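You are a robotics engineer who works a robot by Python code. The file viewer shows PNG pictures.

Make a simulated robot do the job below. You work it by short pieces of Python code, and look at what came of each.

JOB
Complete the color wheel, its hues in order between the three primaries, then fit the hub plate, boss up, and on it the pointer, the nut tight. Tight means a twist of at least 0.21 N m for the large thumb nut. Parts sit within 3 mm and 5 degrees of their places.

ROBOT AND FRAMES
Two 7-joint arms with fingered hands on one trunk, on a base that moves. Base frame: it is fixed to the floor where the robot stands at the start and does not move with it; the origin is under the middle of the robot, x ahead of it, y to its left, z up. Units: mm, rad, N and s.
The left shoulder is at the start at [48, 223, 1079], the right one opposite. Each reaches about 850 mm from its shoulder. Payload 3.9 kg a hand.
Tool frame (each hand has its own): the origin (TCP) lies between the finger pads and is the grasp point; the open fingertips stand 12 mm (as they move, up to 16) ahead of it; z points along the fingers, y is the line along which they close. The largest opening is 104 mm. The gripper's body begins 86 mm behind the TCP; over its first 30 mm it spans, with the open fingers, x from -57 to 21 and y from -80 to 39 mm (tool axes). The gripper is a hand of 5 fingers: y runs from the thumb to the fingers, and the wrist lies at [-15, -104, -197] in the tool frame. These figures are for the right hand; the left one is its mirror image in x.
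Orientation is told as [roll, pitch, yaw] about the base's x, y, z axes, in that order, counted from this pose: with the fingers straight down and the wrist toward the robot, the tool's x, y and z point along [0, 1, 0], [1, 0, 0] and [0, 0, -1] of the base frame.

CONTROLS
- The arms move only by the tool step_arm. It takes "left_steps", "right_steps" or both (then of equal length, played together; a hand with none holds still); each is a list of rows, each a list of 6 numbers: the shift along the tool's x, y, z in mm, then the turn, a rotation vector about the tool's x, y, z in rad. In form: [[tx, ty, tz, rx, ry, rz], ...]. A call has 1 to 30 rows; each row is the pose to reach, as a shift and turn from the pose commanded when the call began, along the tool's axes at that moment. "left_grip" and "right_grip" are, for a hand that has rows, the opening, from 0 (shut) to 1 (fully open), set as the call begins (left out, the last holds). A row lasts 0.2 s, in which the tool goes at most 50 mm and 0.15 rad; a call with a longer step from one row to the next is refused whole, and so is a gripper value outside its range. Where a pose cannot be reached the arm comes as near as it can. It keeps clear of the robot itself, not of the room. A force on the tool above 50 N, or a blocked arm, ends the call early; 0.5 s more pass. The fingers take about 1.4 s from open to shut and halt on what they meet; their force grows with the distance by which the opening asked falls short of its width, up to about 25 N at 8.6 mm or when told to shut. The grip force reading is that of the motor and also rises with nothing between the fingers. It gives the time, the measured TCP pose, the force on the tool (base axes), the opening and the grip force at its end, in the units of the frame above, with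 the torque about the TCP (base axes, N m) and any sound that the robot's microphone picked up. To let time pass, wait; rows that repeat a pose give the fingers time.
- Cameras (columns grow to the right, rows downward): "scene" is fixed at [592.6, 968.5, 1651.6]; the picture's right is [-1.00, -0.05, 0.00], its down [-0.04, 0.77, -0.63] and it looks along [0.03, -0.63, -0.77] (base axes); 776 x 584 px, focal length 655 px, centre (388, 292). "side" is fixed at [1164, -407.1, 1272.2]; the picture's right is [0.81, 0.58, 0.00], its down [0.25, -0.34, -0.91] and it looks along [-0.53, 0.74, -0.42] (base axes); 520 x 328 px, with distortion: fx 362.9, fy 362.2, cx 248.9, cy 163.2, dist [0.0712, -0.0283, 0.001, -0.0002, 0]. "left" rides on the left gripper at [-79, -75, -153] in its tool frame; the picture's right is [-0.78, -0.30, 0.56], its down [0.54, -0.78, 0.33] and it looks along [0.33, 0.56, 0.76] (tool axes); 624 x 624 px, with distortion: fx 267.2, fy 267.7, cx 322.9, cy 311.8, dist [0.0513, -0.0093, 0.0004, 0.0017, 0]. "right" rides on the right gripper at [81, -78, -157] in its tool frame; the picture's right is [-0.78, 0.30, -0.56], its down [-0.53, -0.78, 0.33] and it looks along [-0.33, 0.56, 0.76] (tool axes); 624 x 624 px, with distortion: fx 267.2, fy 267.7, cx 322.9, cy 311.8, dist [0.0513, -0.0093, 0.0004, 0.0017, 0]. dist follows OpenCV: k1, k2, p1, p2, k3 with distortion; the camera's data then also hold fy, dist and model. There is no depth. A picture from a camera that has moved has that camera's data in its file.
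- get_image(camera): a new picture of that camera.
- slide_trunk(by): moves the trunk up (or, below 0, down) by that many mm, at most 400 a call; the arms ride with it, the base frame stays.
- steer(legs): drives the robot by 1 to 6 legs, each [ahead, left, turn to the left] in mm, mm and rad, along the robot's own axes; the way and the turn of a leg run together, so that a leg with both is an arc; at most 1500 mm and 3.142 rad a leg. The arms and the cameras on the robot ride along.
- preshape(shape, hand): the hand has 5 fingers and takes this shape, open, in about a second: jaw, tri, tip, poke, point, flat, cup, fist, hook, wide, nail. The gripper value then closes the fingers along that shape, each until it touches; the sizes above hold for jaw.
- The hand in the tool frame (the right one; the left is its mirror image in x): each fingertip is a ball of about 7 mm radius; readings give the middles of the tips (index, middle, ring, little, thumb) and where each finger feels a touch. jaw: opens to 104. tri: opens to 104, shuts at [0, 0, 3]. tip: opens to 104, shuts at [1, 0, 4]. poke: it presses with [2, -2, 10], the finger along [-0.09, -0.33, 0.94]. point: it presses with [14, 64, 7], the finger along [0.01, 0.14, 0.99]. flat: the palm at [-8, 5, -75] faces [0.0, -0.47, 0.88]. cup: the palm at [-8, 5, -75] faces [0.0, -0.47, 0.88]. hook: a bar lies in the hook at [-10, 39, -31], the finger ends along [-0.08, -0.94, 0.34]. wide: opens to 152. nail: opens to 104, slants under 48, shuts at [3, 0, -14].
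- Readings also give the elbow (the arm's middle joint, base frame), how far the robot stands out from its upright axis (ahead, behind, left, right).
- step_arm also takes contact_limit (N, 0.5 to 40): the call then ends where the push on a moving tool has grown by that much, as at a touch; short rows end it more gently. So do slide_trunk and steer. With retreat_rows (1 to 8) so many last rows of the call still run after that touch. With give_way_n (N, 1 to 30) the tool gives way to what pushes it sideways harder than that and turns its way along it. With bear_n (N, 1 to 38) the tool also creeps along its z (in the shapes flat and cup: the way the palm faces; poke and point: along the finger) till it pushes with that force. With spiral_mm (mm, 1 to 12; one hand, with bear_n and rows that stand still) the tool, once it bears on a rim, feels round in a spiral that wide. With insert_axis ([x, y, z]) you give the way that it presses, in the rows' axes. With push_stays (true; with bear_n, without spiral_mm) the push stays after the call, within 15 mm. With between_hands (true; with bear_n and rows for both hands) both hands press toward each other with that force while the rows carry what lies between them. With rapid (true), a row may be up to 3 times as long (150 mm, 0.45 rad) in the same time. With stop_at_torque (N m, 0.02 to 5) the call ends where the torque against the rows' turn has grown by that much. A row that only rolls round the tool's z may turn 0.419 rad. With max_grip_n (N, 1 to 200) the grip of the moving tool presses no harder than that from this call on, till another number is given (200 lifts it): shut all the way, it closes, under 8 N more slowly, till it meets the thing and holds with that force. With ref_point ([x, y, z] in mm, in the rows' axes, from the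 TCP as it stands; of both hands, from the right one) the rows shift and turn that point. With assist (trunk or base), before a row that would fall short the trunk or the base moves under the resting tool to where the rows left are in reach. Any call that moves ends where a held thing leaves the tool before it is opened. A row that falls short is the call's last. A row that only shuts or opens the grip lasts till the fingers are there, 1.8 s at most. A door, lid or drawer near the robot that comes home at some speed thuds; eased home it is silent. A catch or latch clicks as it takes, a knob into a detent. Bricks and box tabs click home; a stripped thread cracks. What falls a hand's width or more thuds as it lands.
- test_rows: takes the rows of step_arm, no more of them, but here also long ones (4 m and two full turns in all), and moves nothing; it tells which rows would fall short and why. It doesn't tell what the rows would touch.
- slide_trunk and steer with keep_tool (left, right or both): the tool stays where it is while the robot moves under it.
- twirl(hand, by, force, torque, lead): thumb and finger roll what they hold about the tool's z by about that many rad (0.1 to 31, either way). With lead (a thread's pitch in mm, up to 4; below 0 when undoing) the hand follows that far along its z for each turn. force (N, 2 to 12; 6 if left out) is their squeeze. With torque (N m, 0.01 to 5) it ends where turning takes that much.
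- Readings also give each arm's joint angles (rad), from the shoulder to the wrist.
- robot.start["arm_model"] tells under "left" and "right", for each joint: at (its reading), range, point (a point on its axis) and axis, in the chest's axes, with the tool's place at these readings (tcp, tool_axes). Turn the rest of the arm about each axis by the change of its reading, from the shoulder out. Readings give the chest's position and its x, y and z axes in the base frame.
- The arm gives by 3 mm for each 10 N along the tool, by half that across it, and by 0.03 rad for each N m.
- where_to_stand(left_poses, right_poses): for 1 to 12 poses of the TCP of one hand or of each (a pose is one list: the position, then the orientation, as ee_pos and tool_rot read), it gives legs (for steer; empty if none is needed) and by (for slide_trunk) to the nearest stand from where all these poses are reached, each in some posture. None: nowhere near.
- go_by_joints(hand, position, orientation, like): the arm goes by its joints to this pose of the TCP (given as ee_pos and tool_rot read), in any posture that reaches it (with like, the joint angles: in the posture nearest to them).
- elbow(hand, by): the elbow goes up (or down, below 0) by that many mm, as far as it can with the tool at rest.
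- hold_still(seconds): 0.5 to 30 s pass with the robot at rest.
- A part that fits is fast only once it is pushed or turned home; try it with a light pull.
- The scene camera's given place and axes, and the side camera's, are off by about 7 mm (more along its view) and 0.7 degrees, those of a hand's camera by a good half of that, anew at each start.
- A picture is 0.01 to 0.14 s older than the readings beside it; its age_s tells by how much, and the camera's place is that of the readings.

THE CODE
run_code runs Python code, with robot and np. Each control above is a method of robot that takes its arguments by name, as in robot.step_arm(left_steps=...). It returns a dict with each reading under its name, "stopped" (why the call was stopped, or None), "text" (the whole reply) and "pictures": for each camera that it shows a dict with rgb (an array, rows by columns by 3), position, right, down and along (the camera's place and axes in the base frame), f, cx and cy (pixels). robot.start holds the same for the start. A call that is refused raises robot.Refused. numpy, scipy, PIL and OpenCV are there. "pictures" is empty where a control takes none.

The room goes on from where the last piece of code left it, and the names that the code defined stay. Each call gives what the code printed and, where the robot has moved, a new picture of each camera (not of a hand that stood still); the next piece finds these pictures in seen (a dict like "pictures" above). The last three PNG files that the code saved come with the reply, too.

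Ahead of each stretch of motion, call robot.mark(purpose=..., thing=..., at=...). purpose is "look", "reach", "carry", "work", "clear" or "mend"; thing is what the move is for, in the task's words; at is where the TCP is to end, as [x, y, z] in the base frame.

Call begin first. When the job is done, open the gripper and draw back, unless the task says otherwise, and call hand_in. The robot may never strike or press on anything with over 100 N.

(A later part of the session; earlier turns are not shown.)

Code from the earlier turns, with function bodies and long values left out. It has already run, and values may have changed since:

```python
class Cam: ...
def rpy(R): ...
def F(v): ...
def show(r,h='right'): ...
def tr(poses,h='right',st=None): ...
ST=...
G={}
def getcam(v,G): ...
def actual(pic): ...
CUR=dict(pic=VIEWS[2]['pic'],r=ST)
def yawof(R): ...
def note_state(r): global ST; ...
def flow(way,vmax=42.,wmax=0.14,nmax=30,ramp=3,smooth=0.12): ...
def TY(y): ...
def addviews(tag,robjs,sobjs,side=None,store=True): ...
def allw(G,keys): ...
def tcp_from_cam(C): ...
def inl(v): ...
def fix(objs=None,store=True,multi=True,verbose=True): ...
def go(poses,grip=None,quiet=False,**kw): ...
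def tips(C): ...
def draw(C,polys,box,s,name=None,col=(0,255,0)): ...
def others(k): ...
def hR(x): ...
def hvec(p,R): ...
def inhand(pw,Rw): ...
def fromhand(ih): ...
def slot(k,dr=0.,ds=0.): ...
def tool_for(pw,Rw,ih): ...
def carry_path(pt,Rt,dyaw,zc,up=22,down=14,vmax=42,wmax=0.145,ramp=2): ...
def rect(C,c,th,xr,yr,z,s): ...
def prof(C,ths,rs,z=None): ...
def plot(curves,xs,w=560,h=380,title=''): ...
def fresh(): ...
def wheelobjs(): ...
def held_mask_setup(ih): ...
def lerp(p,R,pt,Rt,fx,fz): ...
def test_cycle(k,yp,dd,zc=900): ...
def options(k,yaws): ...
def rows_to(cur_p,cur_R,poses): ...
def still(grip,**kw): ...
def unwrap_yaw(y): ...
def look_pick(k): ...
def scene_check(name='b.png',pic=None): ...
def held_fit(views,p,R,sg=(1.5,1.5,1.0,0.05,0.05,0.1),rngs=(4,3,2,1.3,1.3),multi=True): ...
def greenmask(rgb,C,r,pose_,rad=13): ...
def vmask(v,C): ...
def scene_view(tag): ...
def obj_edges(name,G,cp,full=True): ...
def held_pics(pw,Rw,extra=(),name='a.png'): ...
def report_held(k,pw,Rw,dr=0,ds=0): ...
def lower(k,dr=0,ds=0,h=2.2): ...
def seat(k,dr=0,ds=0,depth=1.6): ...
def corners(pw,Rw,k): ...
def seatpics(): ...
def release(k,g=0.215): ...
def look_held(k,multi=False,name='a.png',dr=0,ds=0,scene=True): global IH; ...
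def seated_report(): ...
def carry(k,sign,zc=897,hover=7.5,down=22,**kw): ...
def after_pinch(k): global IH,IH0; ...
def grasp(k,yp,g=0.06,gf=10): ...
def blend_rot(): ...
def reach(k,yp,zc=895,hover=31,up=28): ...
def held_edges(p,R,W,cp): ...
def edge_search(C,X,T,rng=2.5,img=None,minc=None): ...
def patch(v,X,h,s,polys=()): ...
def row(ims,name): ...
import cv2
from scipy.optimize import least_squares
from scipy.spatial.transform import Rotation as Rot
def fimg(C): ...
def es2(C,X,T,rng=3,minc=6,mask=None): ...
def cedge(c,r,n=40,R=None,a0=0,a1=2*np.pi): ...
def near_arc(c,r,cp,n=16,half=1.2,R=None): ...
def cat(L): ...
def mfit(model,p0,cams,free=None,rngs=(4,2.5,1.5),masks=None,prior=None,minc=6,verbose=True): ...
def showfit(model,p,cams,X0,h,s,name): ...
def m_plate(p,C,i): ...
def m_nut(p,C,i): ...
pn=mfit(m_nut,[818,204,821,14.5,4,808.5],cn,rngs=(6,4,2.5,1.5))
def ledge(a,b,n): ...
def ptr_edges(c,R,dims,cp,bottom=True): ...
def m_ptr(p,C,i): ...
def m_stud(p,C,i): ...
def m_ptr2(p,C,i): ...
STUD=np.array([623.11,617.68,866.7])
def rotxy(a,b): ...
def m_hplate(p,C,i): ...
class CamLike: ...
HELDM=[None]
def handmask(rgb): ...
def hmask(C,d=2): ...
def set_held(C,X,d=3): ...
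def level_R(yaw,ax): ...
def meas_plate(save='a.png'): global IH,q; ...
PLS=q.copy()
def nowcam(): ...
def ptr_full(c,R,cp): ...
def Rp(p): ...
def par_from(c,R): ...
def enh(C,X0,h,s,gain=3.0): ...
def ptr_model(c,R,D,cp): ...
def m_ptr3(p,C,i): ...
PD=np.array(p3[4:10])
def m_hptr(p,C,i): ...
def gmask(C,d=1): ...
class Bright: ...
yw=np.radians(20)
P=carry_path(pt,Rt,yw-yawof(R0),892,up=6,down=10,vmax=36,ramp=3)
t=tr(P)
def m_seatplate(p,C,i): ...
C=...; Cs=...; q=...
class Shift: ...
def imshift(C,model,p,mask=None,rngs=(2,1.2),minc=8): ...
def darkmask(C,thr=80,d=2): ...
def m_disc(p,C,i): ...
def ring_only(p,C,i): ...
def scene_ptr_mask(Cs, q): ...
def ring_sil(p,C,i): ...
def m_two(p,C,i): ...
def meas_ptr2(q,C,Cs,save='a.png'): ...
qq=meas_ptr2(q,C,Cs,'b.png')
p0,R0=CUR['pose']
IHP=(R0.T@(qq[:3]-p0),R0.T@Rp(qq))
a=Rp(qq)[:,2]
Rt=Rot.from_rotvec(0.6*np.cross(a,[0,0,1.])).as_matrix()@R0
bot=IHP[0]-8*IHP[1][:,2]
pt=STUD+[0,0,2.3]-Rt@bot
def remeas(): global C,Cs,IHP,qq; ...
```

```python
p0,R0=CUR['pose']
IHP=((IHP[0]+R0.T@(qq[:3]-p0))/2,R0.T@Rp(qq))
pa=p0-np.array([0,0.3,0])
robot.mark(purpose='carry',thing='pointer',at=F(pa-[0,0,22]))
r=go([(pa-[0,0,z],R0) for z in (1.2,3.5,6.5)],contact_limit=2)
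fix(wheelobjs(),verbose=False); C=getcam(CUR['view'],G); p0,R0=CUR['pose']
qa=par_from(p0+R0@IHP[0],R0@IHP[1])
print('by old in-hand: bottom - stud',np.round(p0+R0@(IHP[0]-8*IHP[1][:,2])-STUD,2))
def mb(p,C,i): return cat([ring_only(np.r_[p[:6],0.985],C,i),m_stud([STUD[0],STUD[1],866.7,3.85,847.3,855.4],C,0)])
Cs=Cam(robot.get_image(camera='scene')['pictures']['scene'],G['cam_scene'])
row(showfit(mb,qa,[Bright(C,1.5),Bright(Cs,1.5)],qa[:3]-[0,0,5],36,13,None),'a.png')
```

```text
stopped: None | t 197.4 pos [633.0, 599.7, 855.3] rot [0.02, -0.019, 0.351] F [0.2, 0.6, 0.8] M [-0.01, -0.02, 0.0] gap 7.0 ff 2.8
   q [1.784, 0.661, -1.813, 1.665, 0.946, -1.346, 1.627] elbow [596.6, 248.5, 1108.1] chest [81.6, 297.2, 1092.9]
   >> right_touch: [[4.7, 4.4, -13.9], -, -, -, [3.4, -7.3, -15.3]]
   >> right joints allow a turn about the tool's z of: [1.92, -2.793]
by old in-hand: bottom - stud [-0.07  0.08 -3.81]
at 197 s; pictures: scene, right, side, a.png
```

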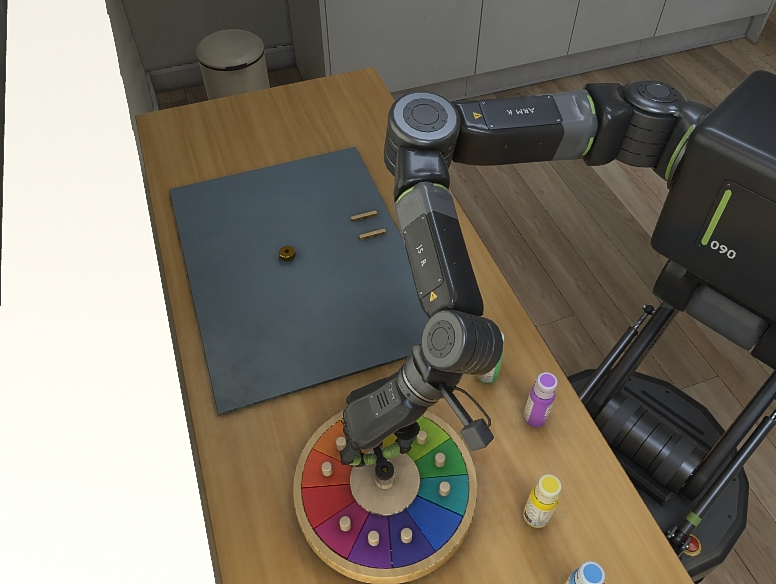

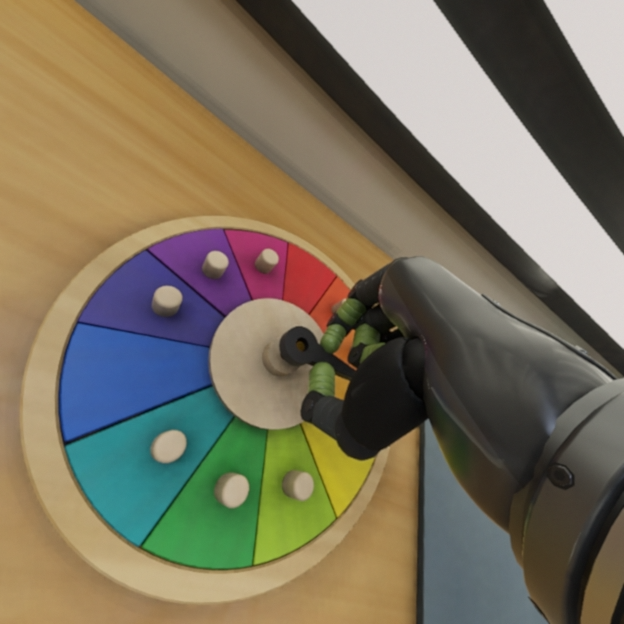

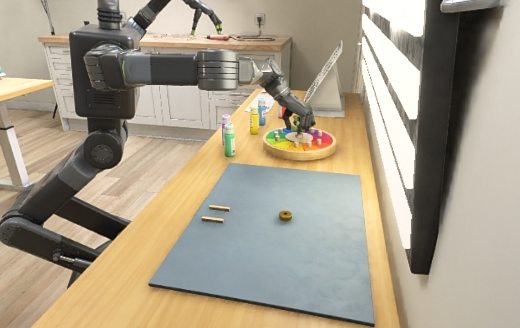

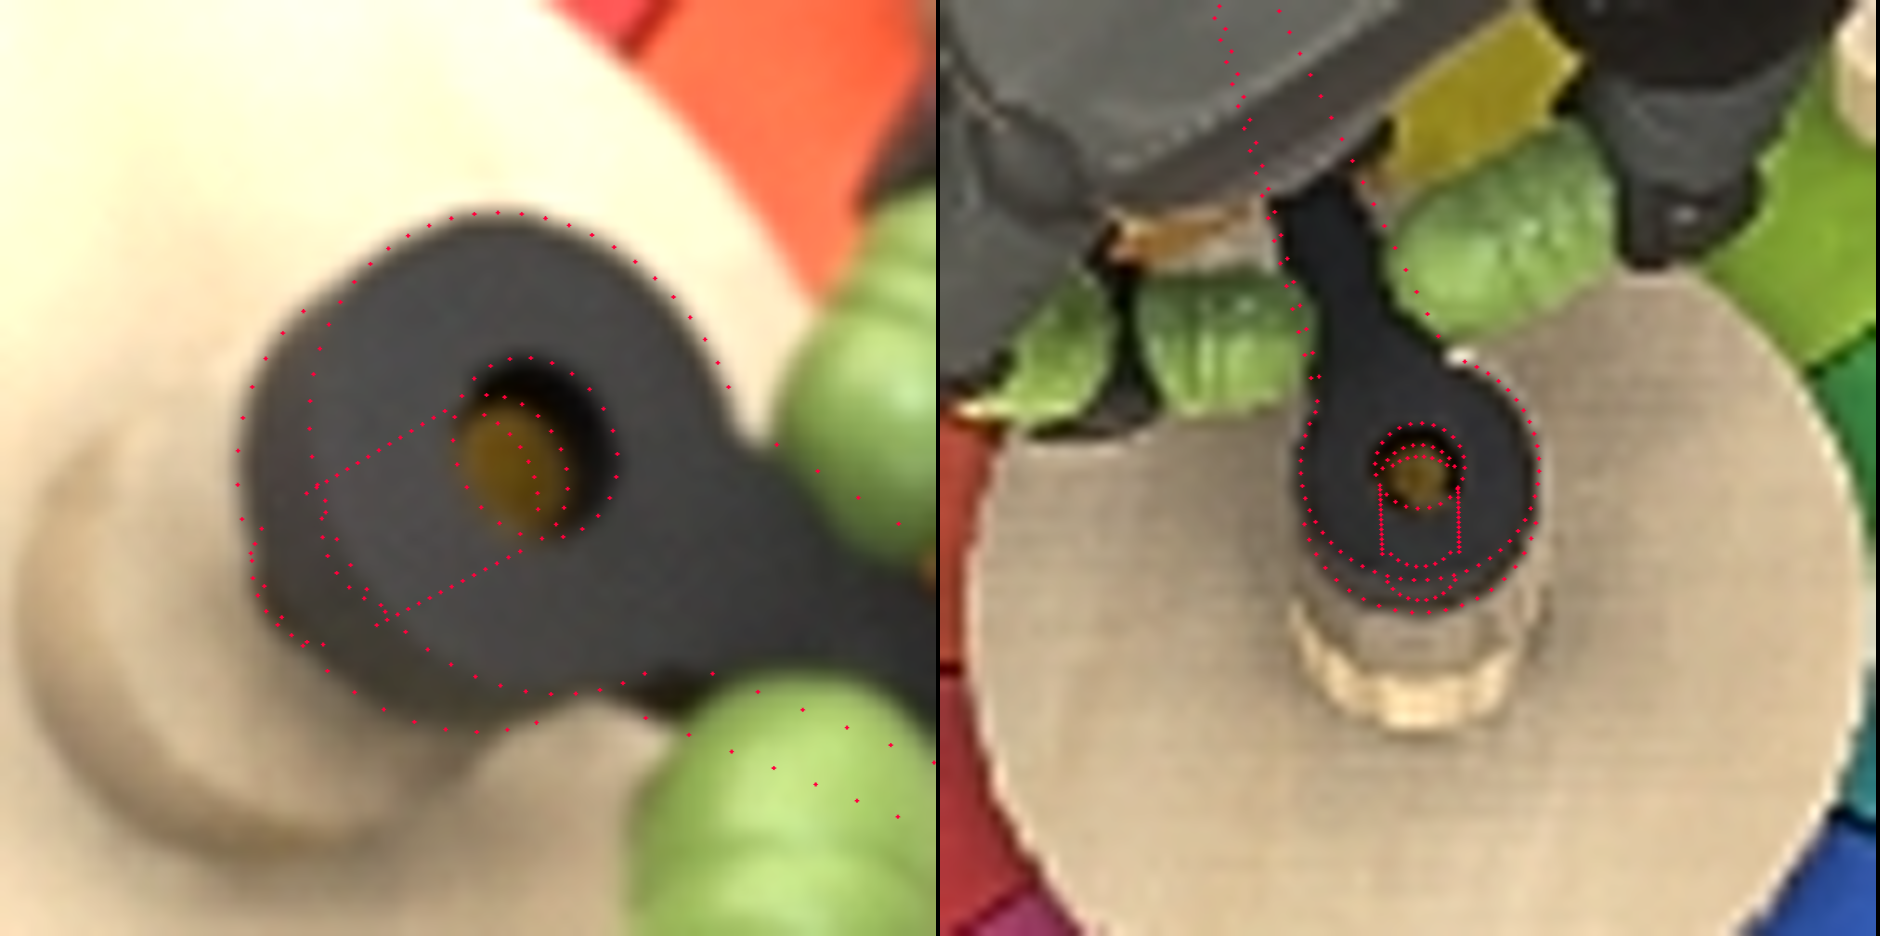

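```python
p0,R0=CUR['pose']
robot.mark(purpose='carry',thing='pointer',at=F(p0-[0,0,16]))
r=go([(p0-[0,0,z],R0) for z in (4,9,13,15,16.5)],contact_limit=2)
fix(wheelobjs(),verbose=False); C=getcam(CUR['view'],G); p0,R0=CUR['pose']
qa=par_from(p0+R0@IHP[0],R0@IHP[1])
print('by old in-hand: bottom',np.round(p0+R0@(IHP[0]-8*IHP[1][:,2]),2))
def mb(p,C,i): return cat([ring_only(np.r_[p[:6],0.985],C,i),m_stud([STUD[0],STUD[1],866.7,3.85,855.3,855.4],C,0),m_seatplate(PLS,C,0)])
Cs=Cam(robot.get_image(camera='scene')['pictures']['scene'],G['cam_scene'])
row(showfit(mb,qa,[Bright(C,1.5),Bright(Cs,1.5)],qa[:3]-[0,0,5],36,13,None),'a.png')
```

```text
stopped: None | t 198.9 pos [633.5, 598.2, 840.9] rot [0.02, -0.021, 0.351] F [0.2, 0.0, 1.5] M [0.02, 0.05, 0.01] gap 7.3 ff 3.2
   q [1.752, 0.656, -1.82, 1.658, 0.916, -1.328, 1.644] elbow [592.4, 251.0, 1101.0] chest [81.4, 296.9, 1092.9]
   >> right_touch: [[2.4, 3.9, -12.6], -, -, -, [3.1, -6.9, -14.9]]
   >> right joints allow a turn about the tool's z of: [1.92, -2.618]
by old in-hand: bottom [623.34 617.7  847.08]
at 199 s; pictures: scene, right, side, a.png
```

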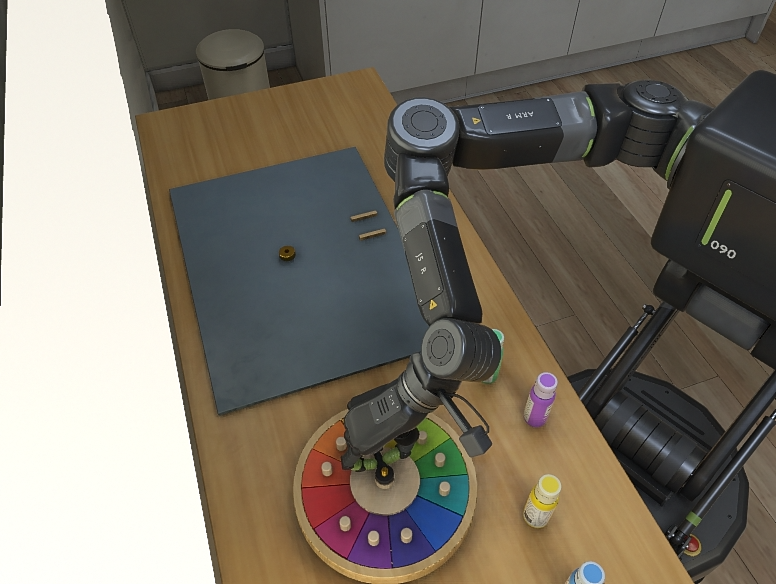

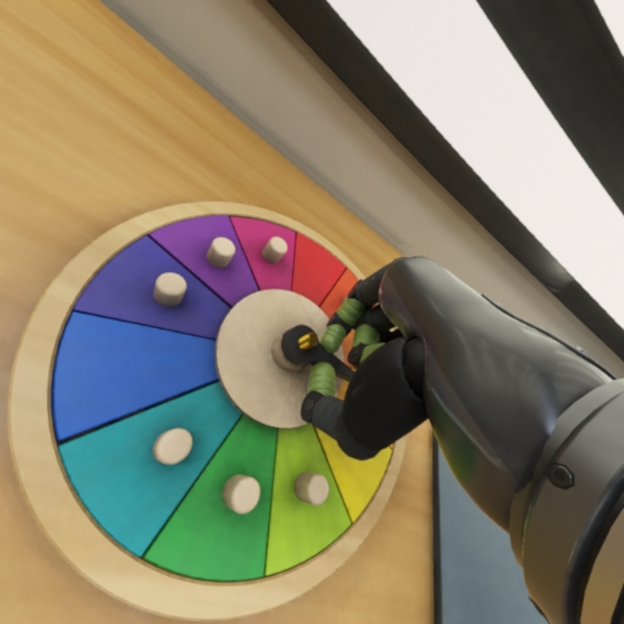

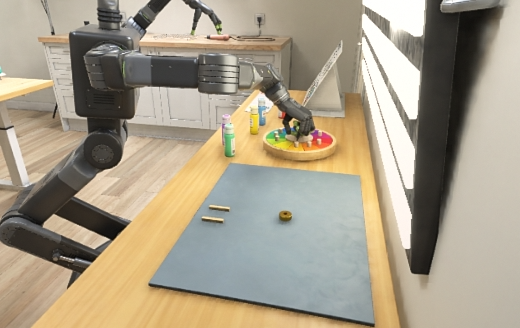

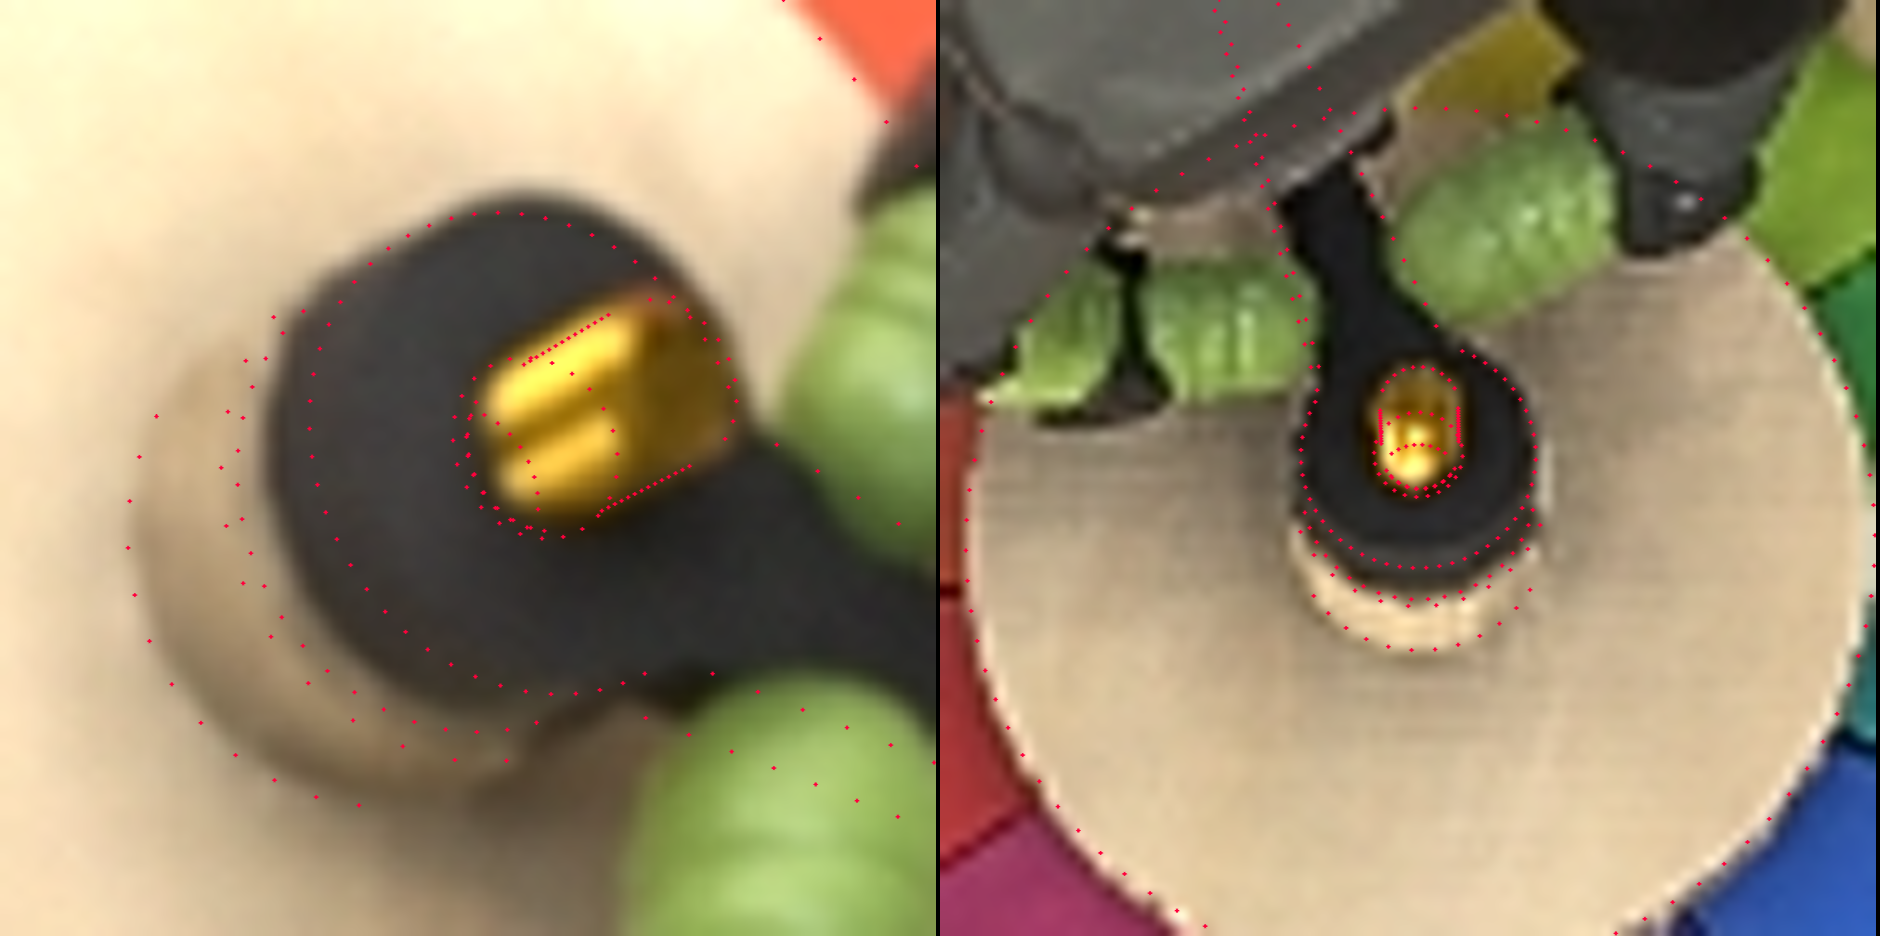

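```python
def studmask(C):
    m=np.zeros(C.rgb.shape[:2],np.uint8)
    X=np.vstack([cedge((STUD[0],STUD[1],z),4.6,24)[0] for z in (855,867)])
    cv2.fillConvexPoly(m,cv2.convexHull(np.round(C.proj(X)).astype(np.int32)),1)
    return cv2.dilate(m,np.ones((3,3),np.uint8))
def m_p985(p,C,i): return ring_only(np.r_[p[:6],0.985],C,i)
qs=qa.copy(); qs[2]+=2; qs[5]+=0.1
qs=mfit(m_p985,qs,[C],rngs=(2.5,1.5,1.2,1),minc=2.5,masks=[gmask(C)|studmask(C)],prior=[0.7,0.7,3,0.1,0.15,0.2])
print('tilt',np.degrees(qs[4:6]),'bottom centre',qs[:3]-8*Rp(qs)[:,2],'at boss edge',qs[:3]+Rp(qs)@np.array([13,0,-8]))
row(showfit(m_p985,qs,[Bright(C,2.0),Bright(Cs,1.5)],qa[:3]-[0,8,3],36,13,None),'a.png')
Cd=Cam(seen['side'],G['cam_side'])
row([enh(Cd,[630,600,850],25,16,1.0)]+showfit(m_p985,qs,[Cd],[630,600,850],25,16,None),'b.png')
```

```text
fit [623.53 617.55 857.32  -1.19   0.     0.13] n 57 inl 56 med 0.09
tilt [0.026 7.287] bottom centre [623.164 618.492 849.389] at boss edge [627.912 606.503 847.74 ]
at 199 s; pictures: a.png, b.png
```

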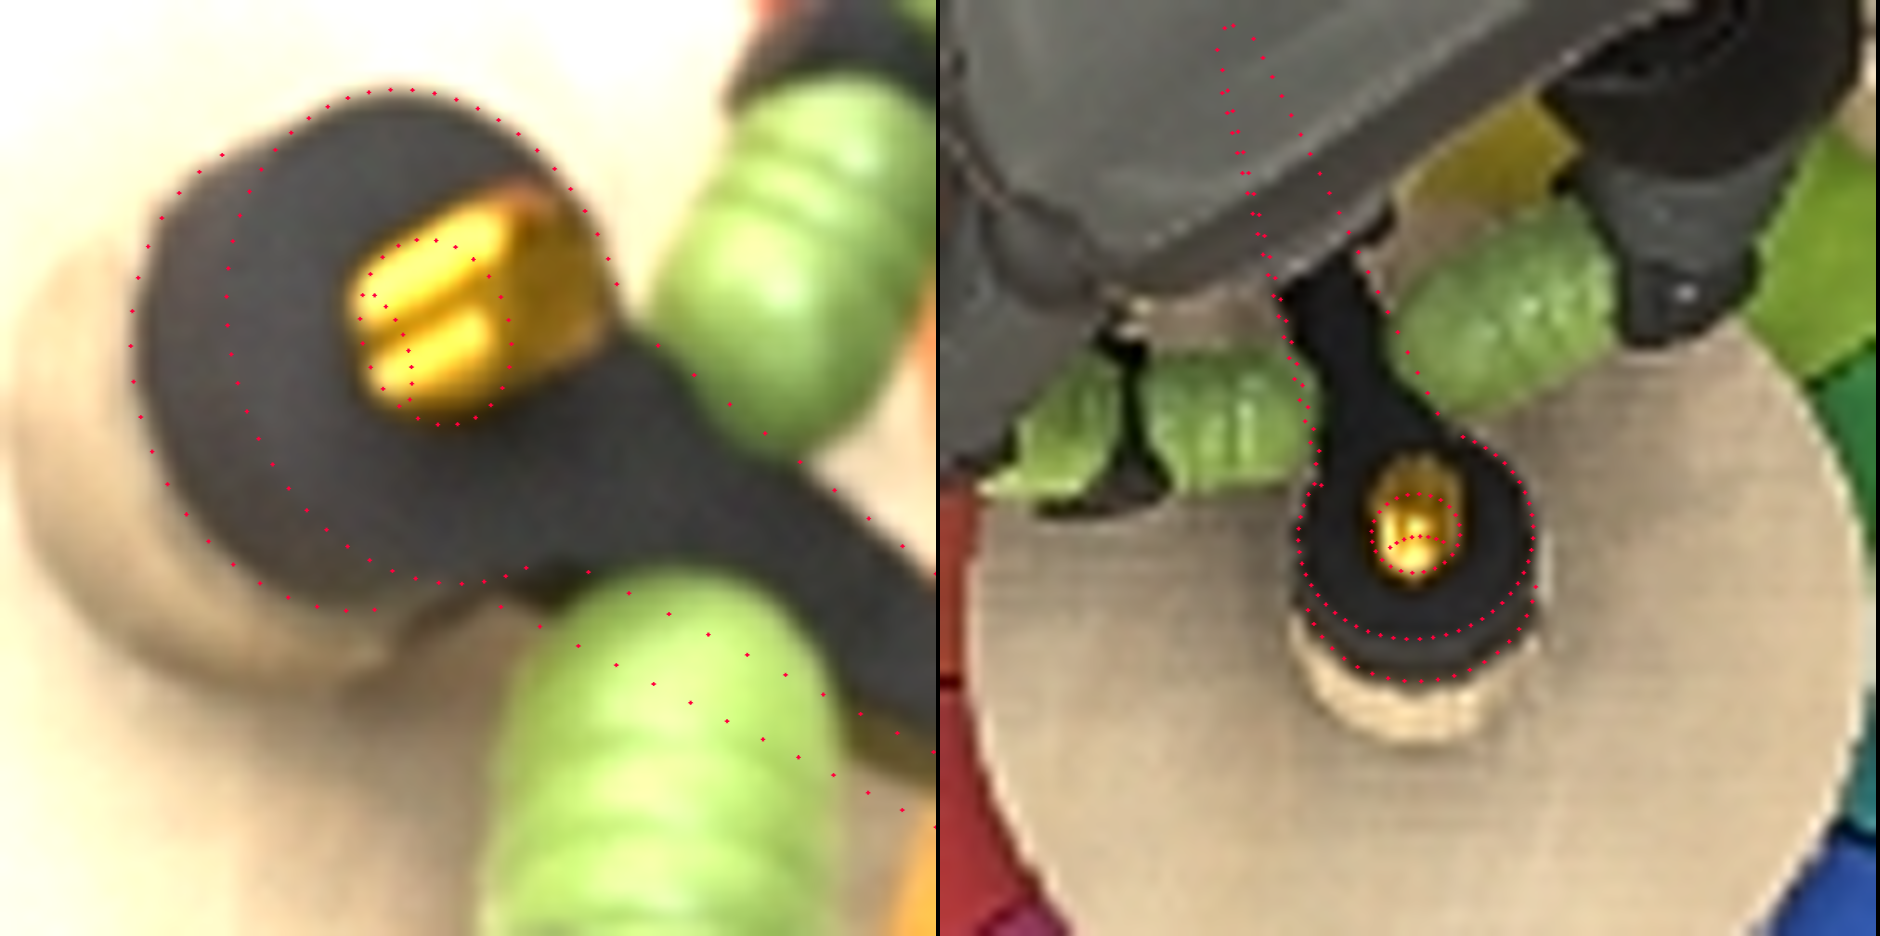

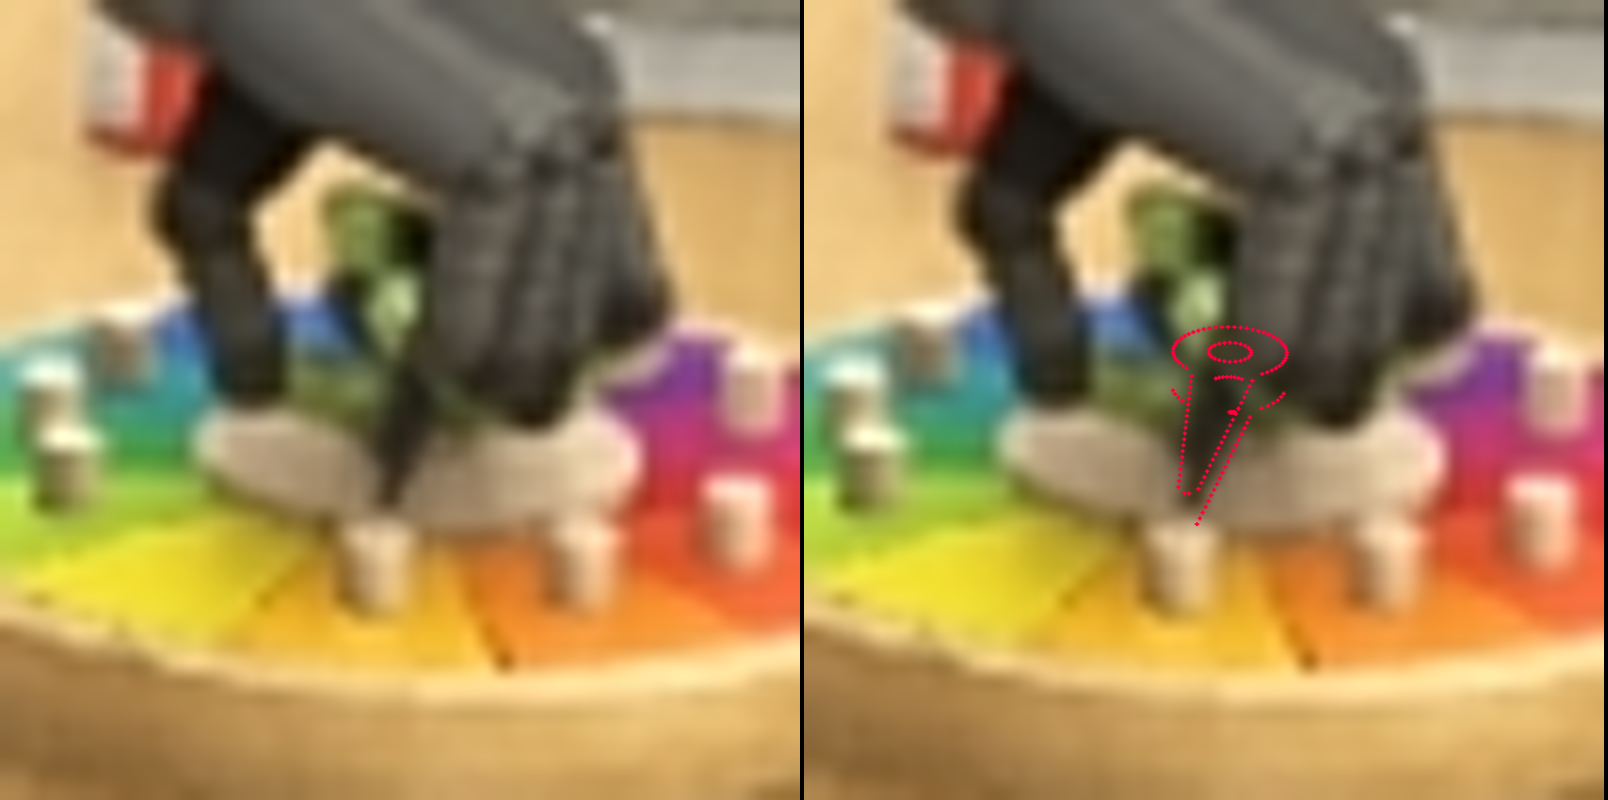

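```python
p0,R0=CUR['pose']
robot.mark(purpose='clear',thing='pointer',at=F(p0+[0,0,1.2]))
r=go([(p0+[0,0,1.2],R0)])
r=still(0.2); show(r)
HELDM[0]=None
fix(wheelobjs(),verbose=False); C=getcam(CUR['view'],G); p0,R0=CUR['pose']
Cs=Cam(robot.get_image(camera='scene')['pictures']['scene'],G['cam_scene'])
best=None
for t in (0.0,0.06,0.12):
    s0=qs.copy(); s0[5]=t; s0[2]=855.5+13*t
    s1=mfit(m_p985,s0,[C],rngs=(2,1.5,1.2,1),minc=2.5,masks=[gmask(C)|studmask(C)],prior=[0.7,0.7,3,0.1,0.15,0.2])
    print('tilt',np.degrees(s1[4:6]))
qs=s1
row(showfit(m_p985,qs,[Bright(C,2.0),Bright(Cs,1.5)],qs[:3]-[0,8,3],36,13,None),'a.png')
```

```text
stopped: None | t 199.3 pos [631.7, 599.1, 840.6] rot [0.02, -0.019, 0.351] F [0.0, -0.2, 0.4] M [0.02, 0.03, 0.02] gap 7.3 ff 2.7
   q [1.754, 0.656, -1.819, 1.658, 0.92, -1.33, 1.642] elbow [592.4, 251.0, 1101.0] chest [81.6, 297.1, 1092.8]
   >> right_touch: [[3.2, 3.8, -12.7], -, -, -, [3.7, -7.2, -14.9]]
   >> right joints allow a turn about the tool's z of: [1.92, -2.618]
stopped: None | t 200.8 pos [631.7, 599.2, 840.7] rot [0.02, -0.019, 0.351] F [0.6, -0.3, 0.6] M [-0.04, -0.01, 0.03] gap 21.0 ff 0.1
   q [1.754, 0.656, -1.819, 1.658, 0.918, -1.33, 1.642] elbow [592.4, 251.0, 1101.0] chest [81.5, 297.1, 1092.9]
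   >> left_mean force: [-0.15, 0.08, -0.17]
   >> right_mean force: [-0.03, -0.07, 0.09]
   >> right joints allow a turn about the tool's z of: [1.92, -2.618]
fit [623.6  616.84 857.05  -1.17   0.05   0.18] n 73 inl 64 med 0.22
tilt [ 3.068 10.45 ]
fit [623.64 616.79 856.98  -1.16   0.06   0.19] n 75 inl 64 med 0.24
tilt [ 3.541 11.14 ]
fit [623.51 616.84 857.22  -1.17   0.05   0.19] n 74 inl 66 med 0.18
tilt [ 3.13  10.616]
at 201 s; pictures: scene, right, side, a.png
```

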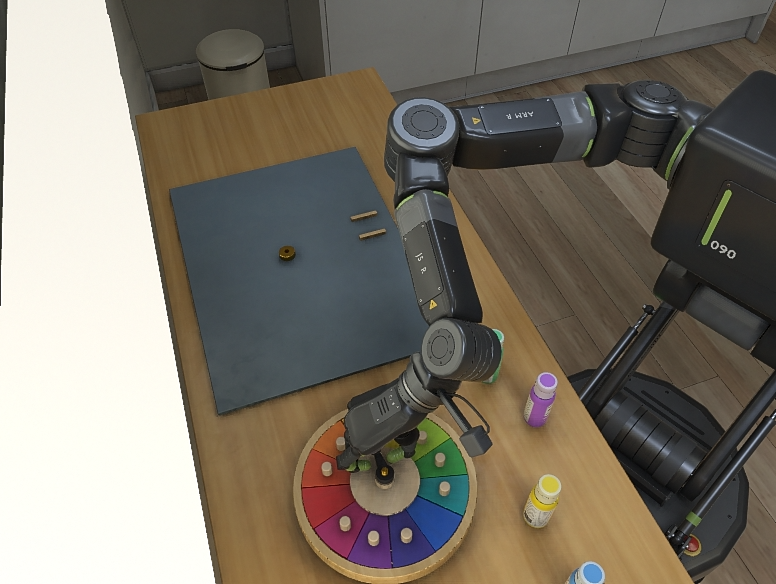

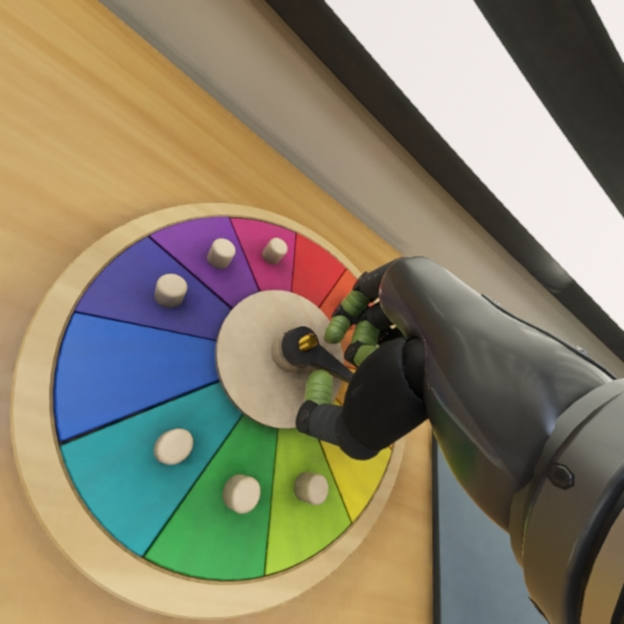

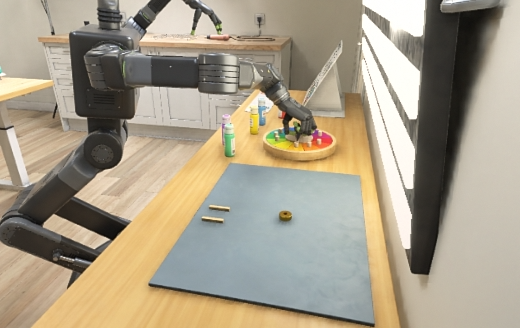

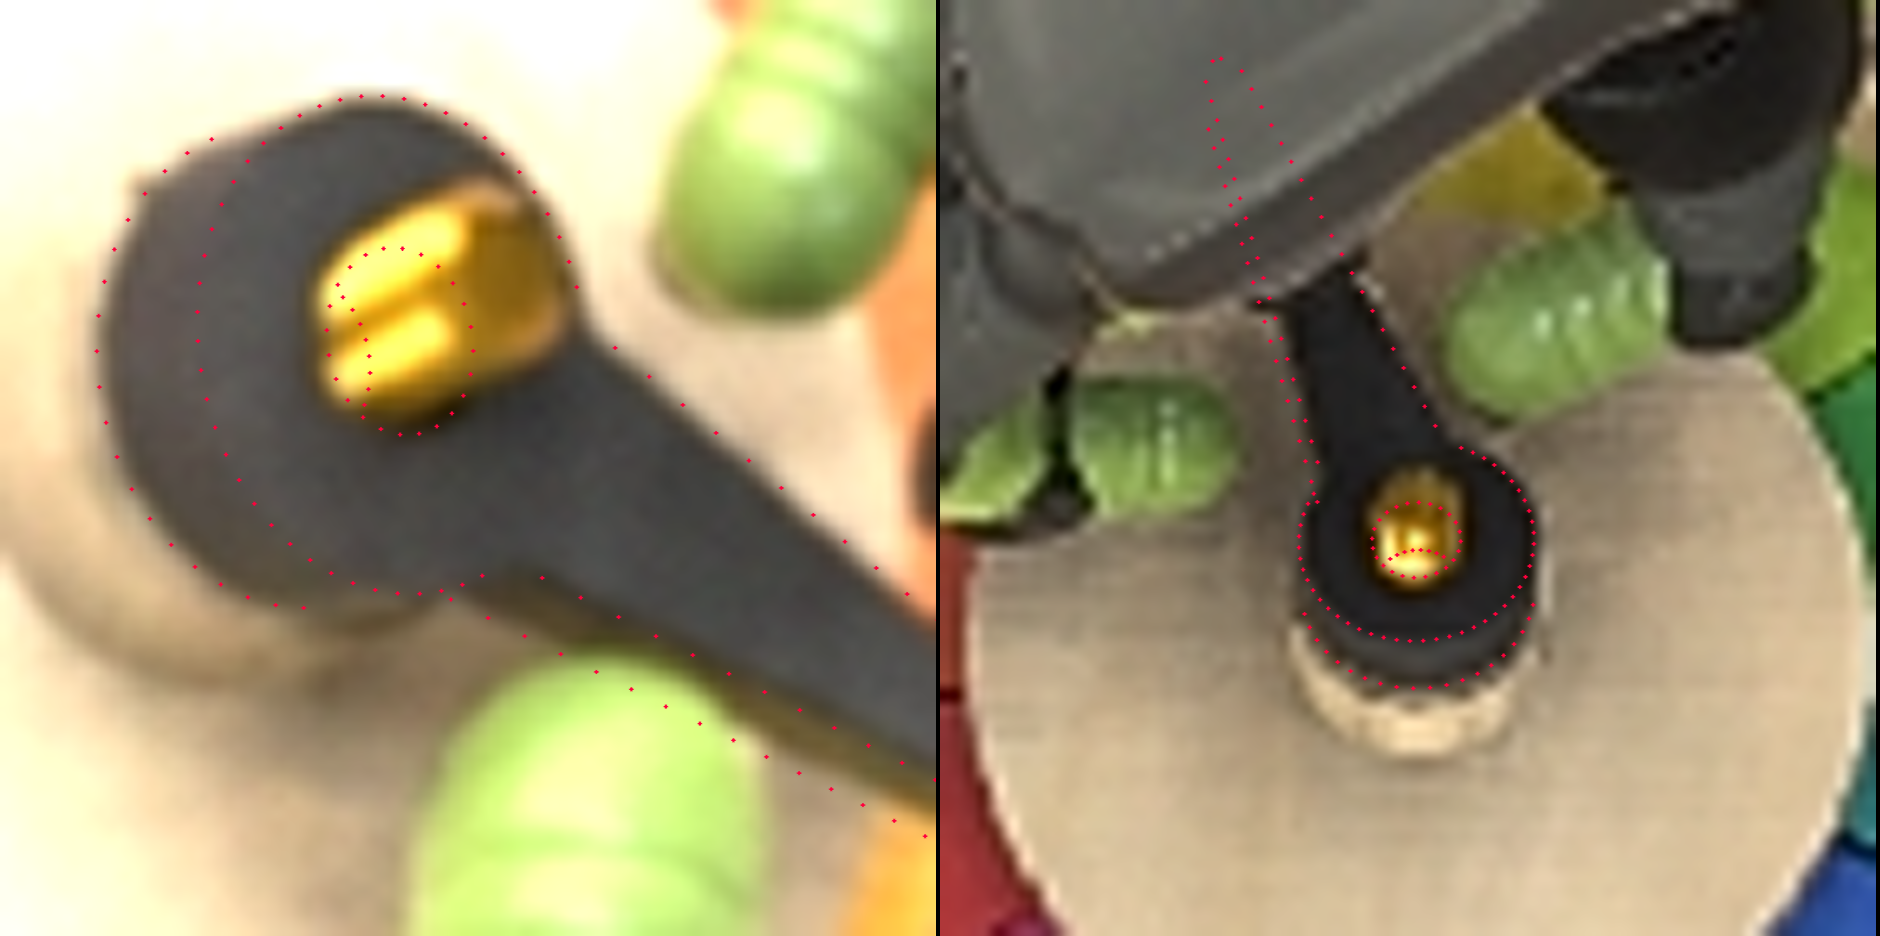

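```python
blend_rot(); p0,R0=CUR['pose']
NUT=np.array([819.0,202.8,822.07])
yw=np.radians(55); Rt=TY(yw)
pt=NUT-Rt@np.array([0.6,-1.5,0])+[0,0,27]
P=carry_path(pt,Rt,yw-yawof(R0),900,up=40,down=14)
for p,R in P: print(np.round(p,0),round(np.degrees(yawof(R))),round(np.linalg.norm(p[:2]-STUD[:2])))
t=tr(P+[(pt-[0,0,28],Rt)]); print(t)
if 'every row is in reach' in str(t):
    robot.mark(purpose='reach',thing='thumb nut',at=F(pt))
    r=go(P,grip=0.9)
    r=robot.preshape(shape='tip',hand='right'); note_state(r); show(r)
    print(ST['right_fingertips'])
    C=nowcam(); p0,R0=CUR['pose']; print(np.round(p0,2),np.round(rpy(R0),4))
    qn=mfit(m_nut,pn,[C],free=[0,1],rngs=(5,3,1.5),minc=4,masks=[gmask(C)])
    qn2=mfit(m_nut,qn,[C],free=[0,1,2,5],rngs=(2,1.5),minc=4,masks=[gmask(C)])
    Cs=Cam(robot.get_image(camera='scene')['pictures']['scene'],G['cam_scene'])
    Cd=Cam(robot.get_image(camera='side')['pictures']['side'],G['cam_side'])
    row(showfit(m_nut,qn,[C],(819,203,815),40,10,None)+showfit(m_p985,qs,[Cs,Cd],[630,600,850],40,10,None),'a.png')
```

```text
[633. 599. 857.] 20 22
[639. 588. 883.] 21 34
[655. 553. 890.] 24 73
[672. 517. 896.] 27 112
[689. 482. 899.] 30 151
[706. 446. 900.] 34 190
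[722. 411. 900.] 37 230
[739. 375. 900.] 40 269
[756. 339. 900.] 43 309
[773. 304. 896.] 46 348
[790. 269. 890.] 49 387
[805. 235. 877.] 52 424
[818. 209. 863.] 55 452
[820. 204. 849.] 55 459
every row is in reach
stopped: None | t 204.7 pos [820.3, 204.2, 850.5] rot [-0.002, -0.004, 0.959] F [0.1, 0.2, 0.5] M [-0.01, 0.04, -0.03] gap 92.5 ff 0.0
   q [1.82, 1.648, -1.796, 1.433, 1.841, -0.864, -0.45] elbow [517.6, -50.8, 1078.3] chest [82.2, 295.7, 1087.8]
   >> right joints allow a turn about the tool's z of: [3.316, -1.396]
stopped: None | t 205.6 pos [820.3, 204.1, 850.4] rot [-0.002, -0.004, 0.959] F [0.4, -0.3, 0.0] M [0.0, -0.01, -0.05] gap 99.1 ff 0.1
   q [1.82, 1.648, -1.796, 1.433, 1.841, -0.864, -0.45] elbow [517.6, -50.8, 1078.3] chest [82.2, 295.7, 1087.8]
[[-0.2, 57.7, 2.6], [-8.3, -5.0, -47.4], [-24.9, -8.4, -55.8], [-37.0, -8.1, -61.5], [0.3, -60.0, 2.3]]
[820.38 204.24 849.83] [-0.003 -0.004  0.96 ]
fit [818.46 202.78 822.07  13.51   4.05 810.2 ] n 80 inl 65 med 0.19
fit [817.78 202.69 823.06  13.51   4.05 811.78] n 80 inl 63 med 0.19
at 206 s; pictures: scene, right, side
```

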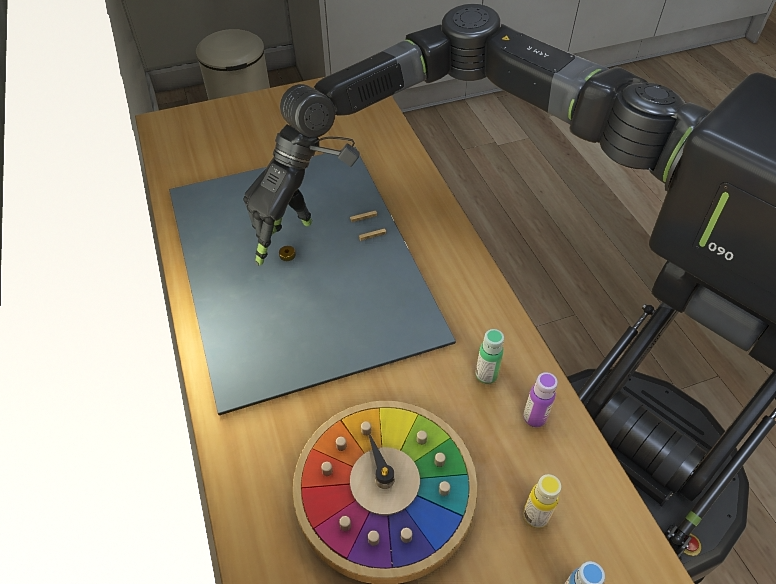

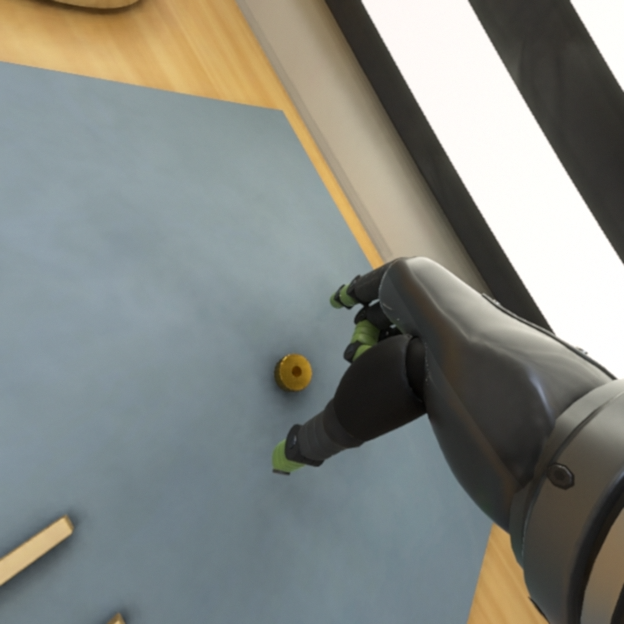

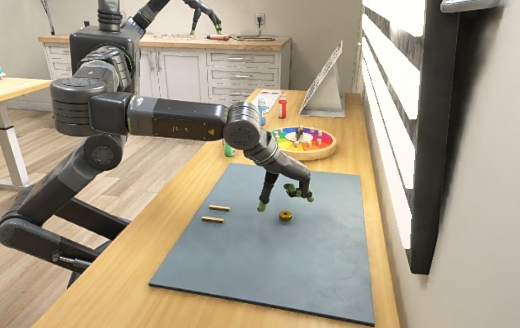

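```python
row(showfit(m_nut,qn,[C],(819,203,815),40,10,None)+showfit(m_p985,qs,[Cs,Cd],[630,600,850],40,10,None),'b.png')
p0,R0=CUR['pose']
pg=np.array([qn[0],qn[1],822.6])-Rt@np.array([0.7,-1.6,0])
robot.mark(purpose='reach',thing='thumb nut',at=F(pg))
r=go(lerp(p0,R0,pg,Rt,[0.4,0.8,1,1,1,1,1],[0.12,0.28,0.45,0.62,0.78,0.91,1]),grip=0.37,contact_limit=2.5)
print(ST['right_fingertips'],ST.get('right_touch'))
C=nowcam(); p0,R0=CUR['pose']; print(np.round(p0,2),np.round(rpy(R0),4))
qn=mfit(m_nut,qn,[C],free=[0,1],rngs=(4,2,1.5),minc=4,masks=[gmask(C)])
qn2=mfit(m_nut,qn,[C],free=[0,1,2,5],rngs=(2,1.5),minc=4,masks=[gmask(C)])
print('in hand',R0.T@(qn[:3]-p0))
Cpre=C
row(showfit(m_nut,qn,[C],(819,203,815),50,9,None),'c.png')
```

```text
stopped: None | t 207.5 pos [819.1, 202.4, 822.6] rot [0.006, 0.001, 0.959] F [1.0, 0.0, 0.1] M [0.03, 0.01, -0.03] gap 38.1 ff 0.1
   q [1.772, 1.634, -1.84, 1.412, 1.895, -0.787, -0.494] elbow [516.1, -43.0, 1077.6] chest [82.3, 295.7, 1087.8]
   >> right joints allow a turn about the tool's z of: [3.316, -1.222]
[[-0.2, 26.0, 3.9], [-8.4, -4.4, -46.6], [-25.1, -6.6, -54.4], [-37.0, -8.1, -61.5], [0.6, -27.1, 2.8]] None
[818.04 202.6  822.85] [0.006 0.003 0.957]
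fit [817.4  202.65 822.07  13.51   4.05 810.2 ] n 77 inl 63 med 0.26
fit [820.22 203.05 818.29  13.51   4.05 804.77] n 77 inl 71 med 0.13
in hand [ 0.547 -0.319  0.783]
at 208 s; pictures: scene, right, side, c.png
```

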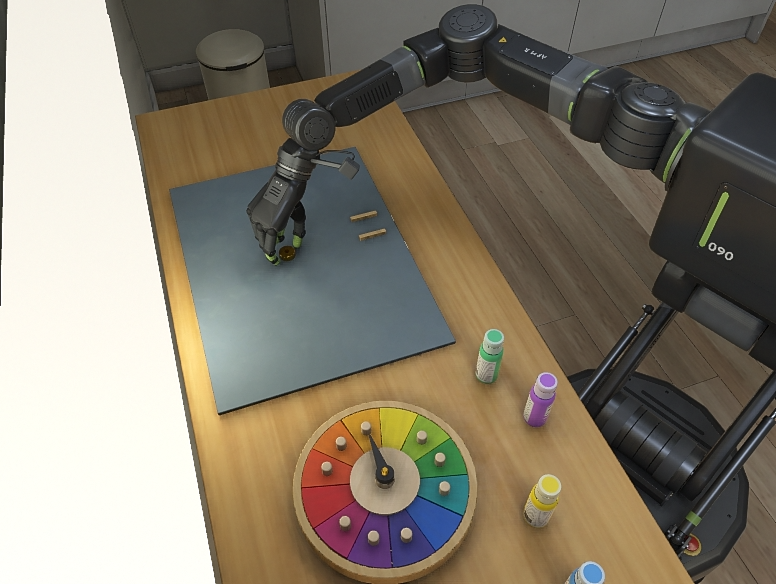

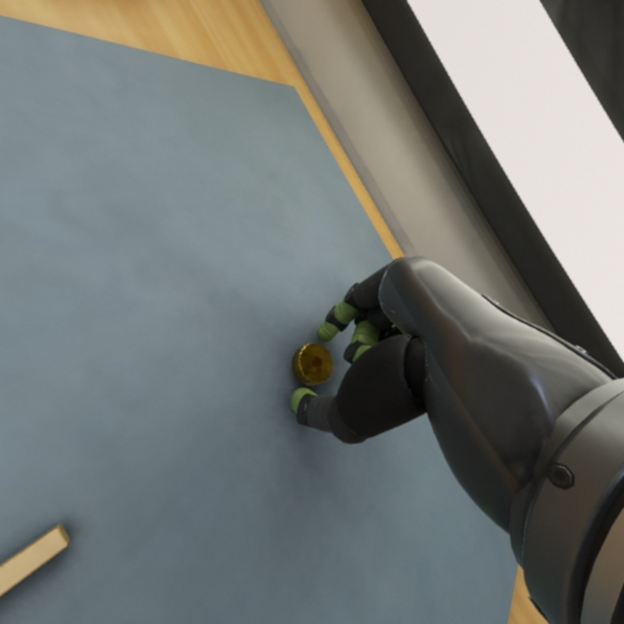

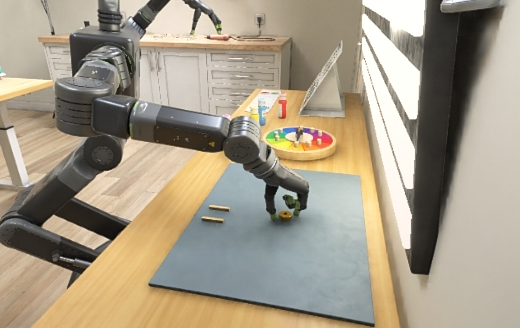

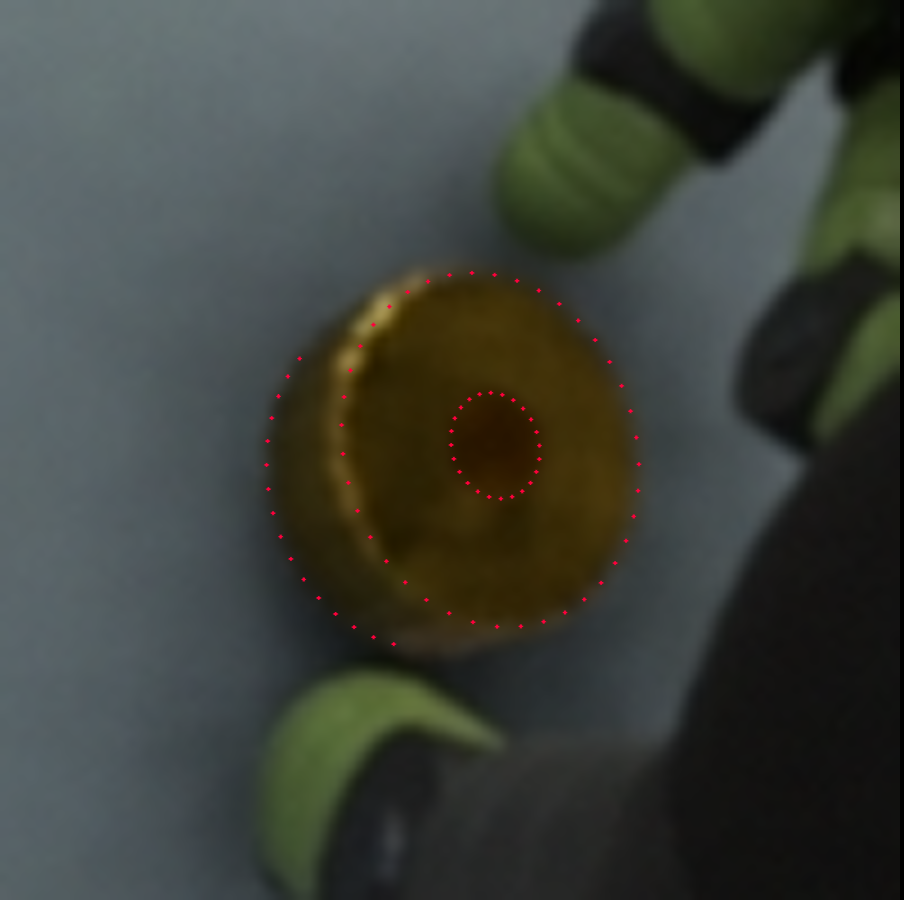

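```python
r=still(0.0,max_grip_n=10); show(r)
print(ST['right_fingertips'])
C=CamLike(Cpre,CUR['pic']['rgb'])
row([enh(Cpre,(819,203,815),36,12,2.5),enh(C,(819,203,815),36,12,2.5)],'d.png')
```

```text
stopped: None | t 209.0 pos [819.2, 202.4, 822.6] rot [0.007, 0.002, 0.96] F [-0.4, 0.2, 0.0] M [0.01, 0.02, 0.0] gap 21.1 ff 10.0
   q [1.772, 1.634, -1.84, 1.412, 1.895, -0.787, -0.494] elbow [515.4, -48.3, 1081.1] chest [82.3, 295.7, 1087.8]
   >> left_mean force: [0.04, -0.06, 0.09]
   >> right_mean force: [0.0, -0.1, 0.3]
   >> right_touch: [[-0.2, 12.8, 3.9], -, -, -, [1.3, -14.0, 3.2]]
   >> right joints allow a turn about the tool's z of: [3.316, -1.222]
[[0.4, 17.4, 4.3], [-8.3, -4.7, -53.3], [-24.9, -7.6, -60.1], [-35.3, -9.0, -65.8], [0.5, -20.8, 2.8]]
at 209 s; pictures: scene, right, side, d.png
```

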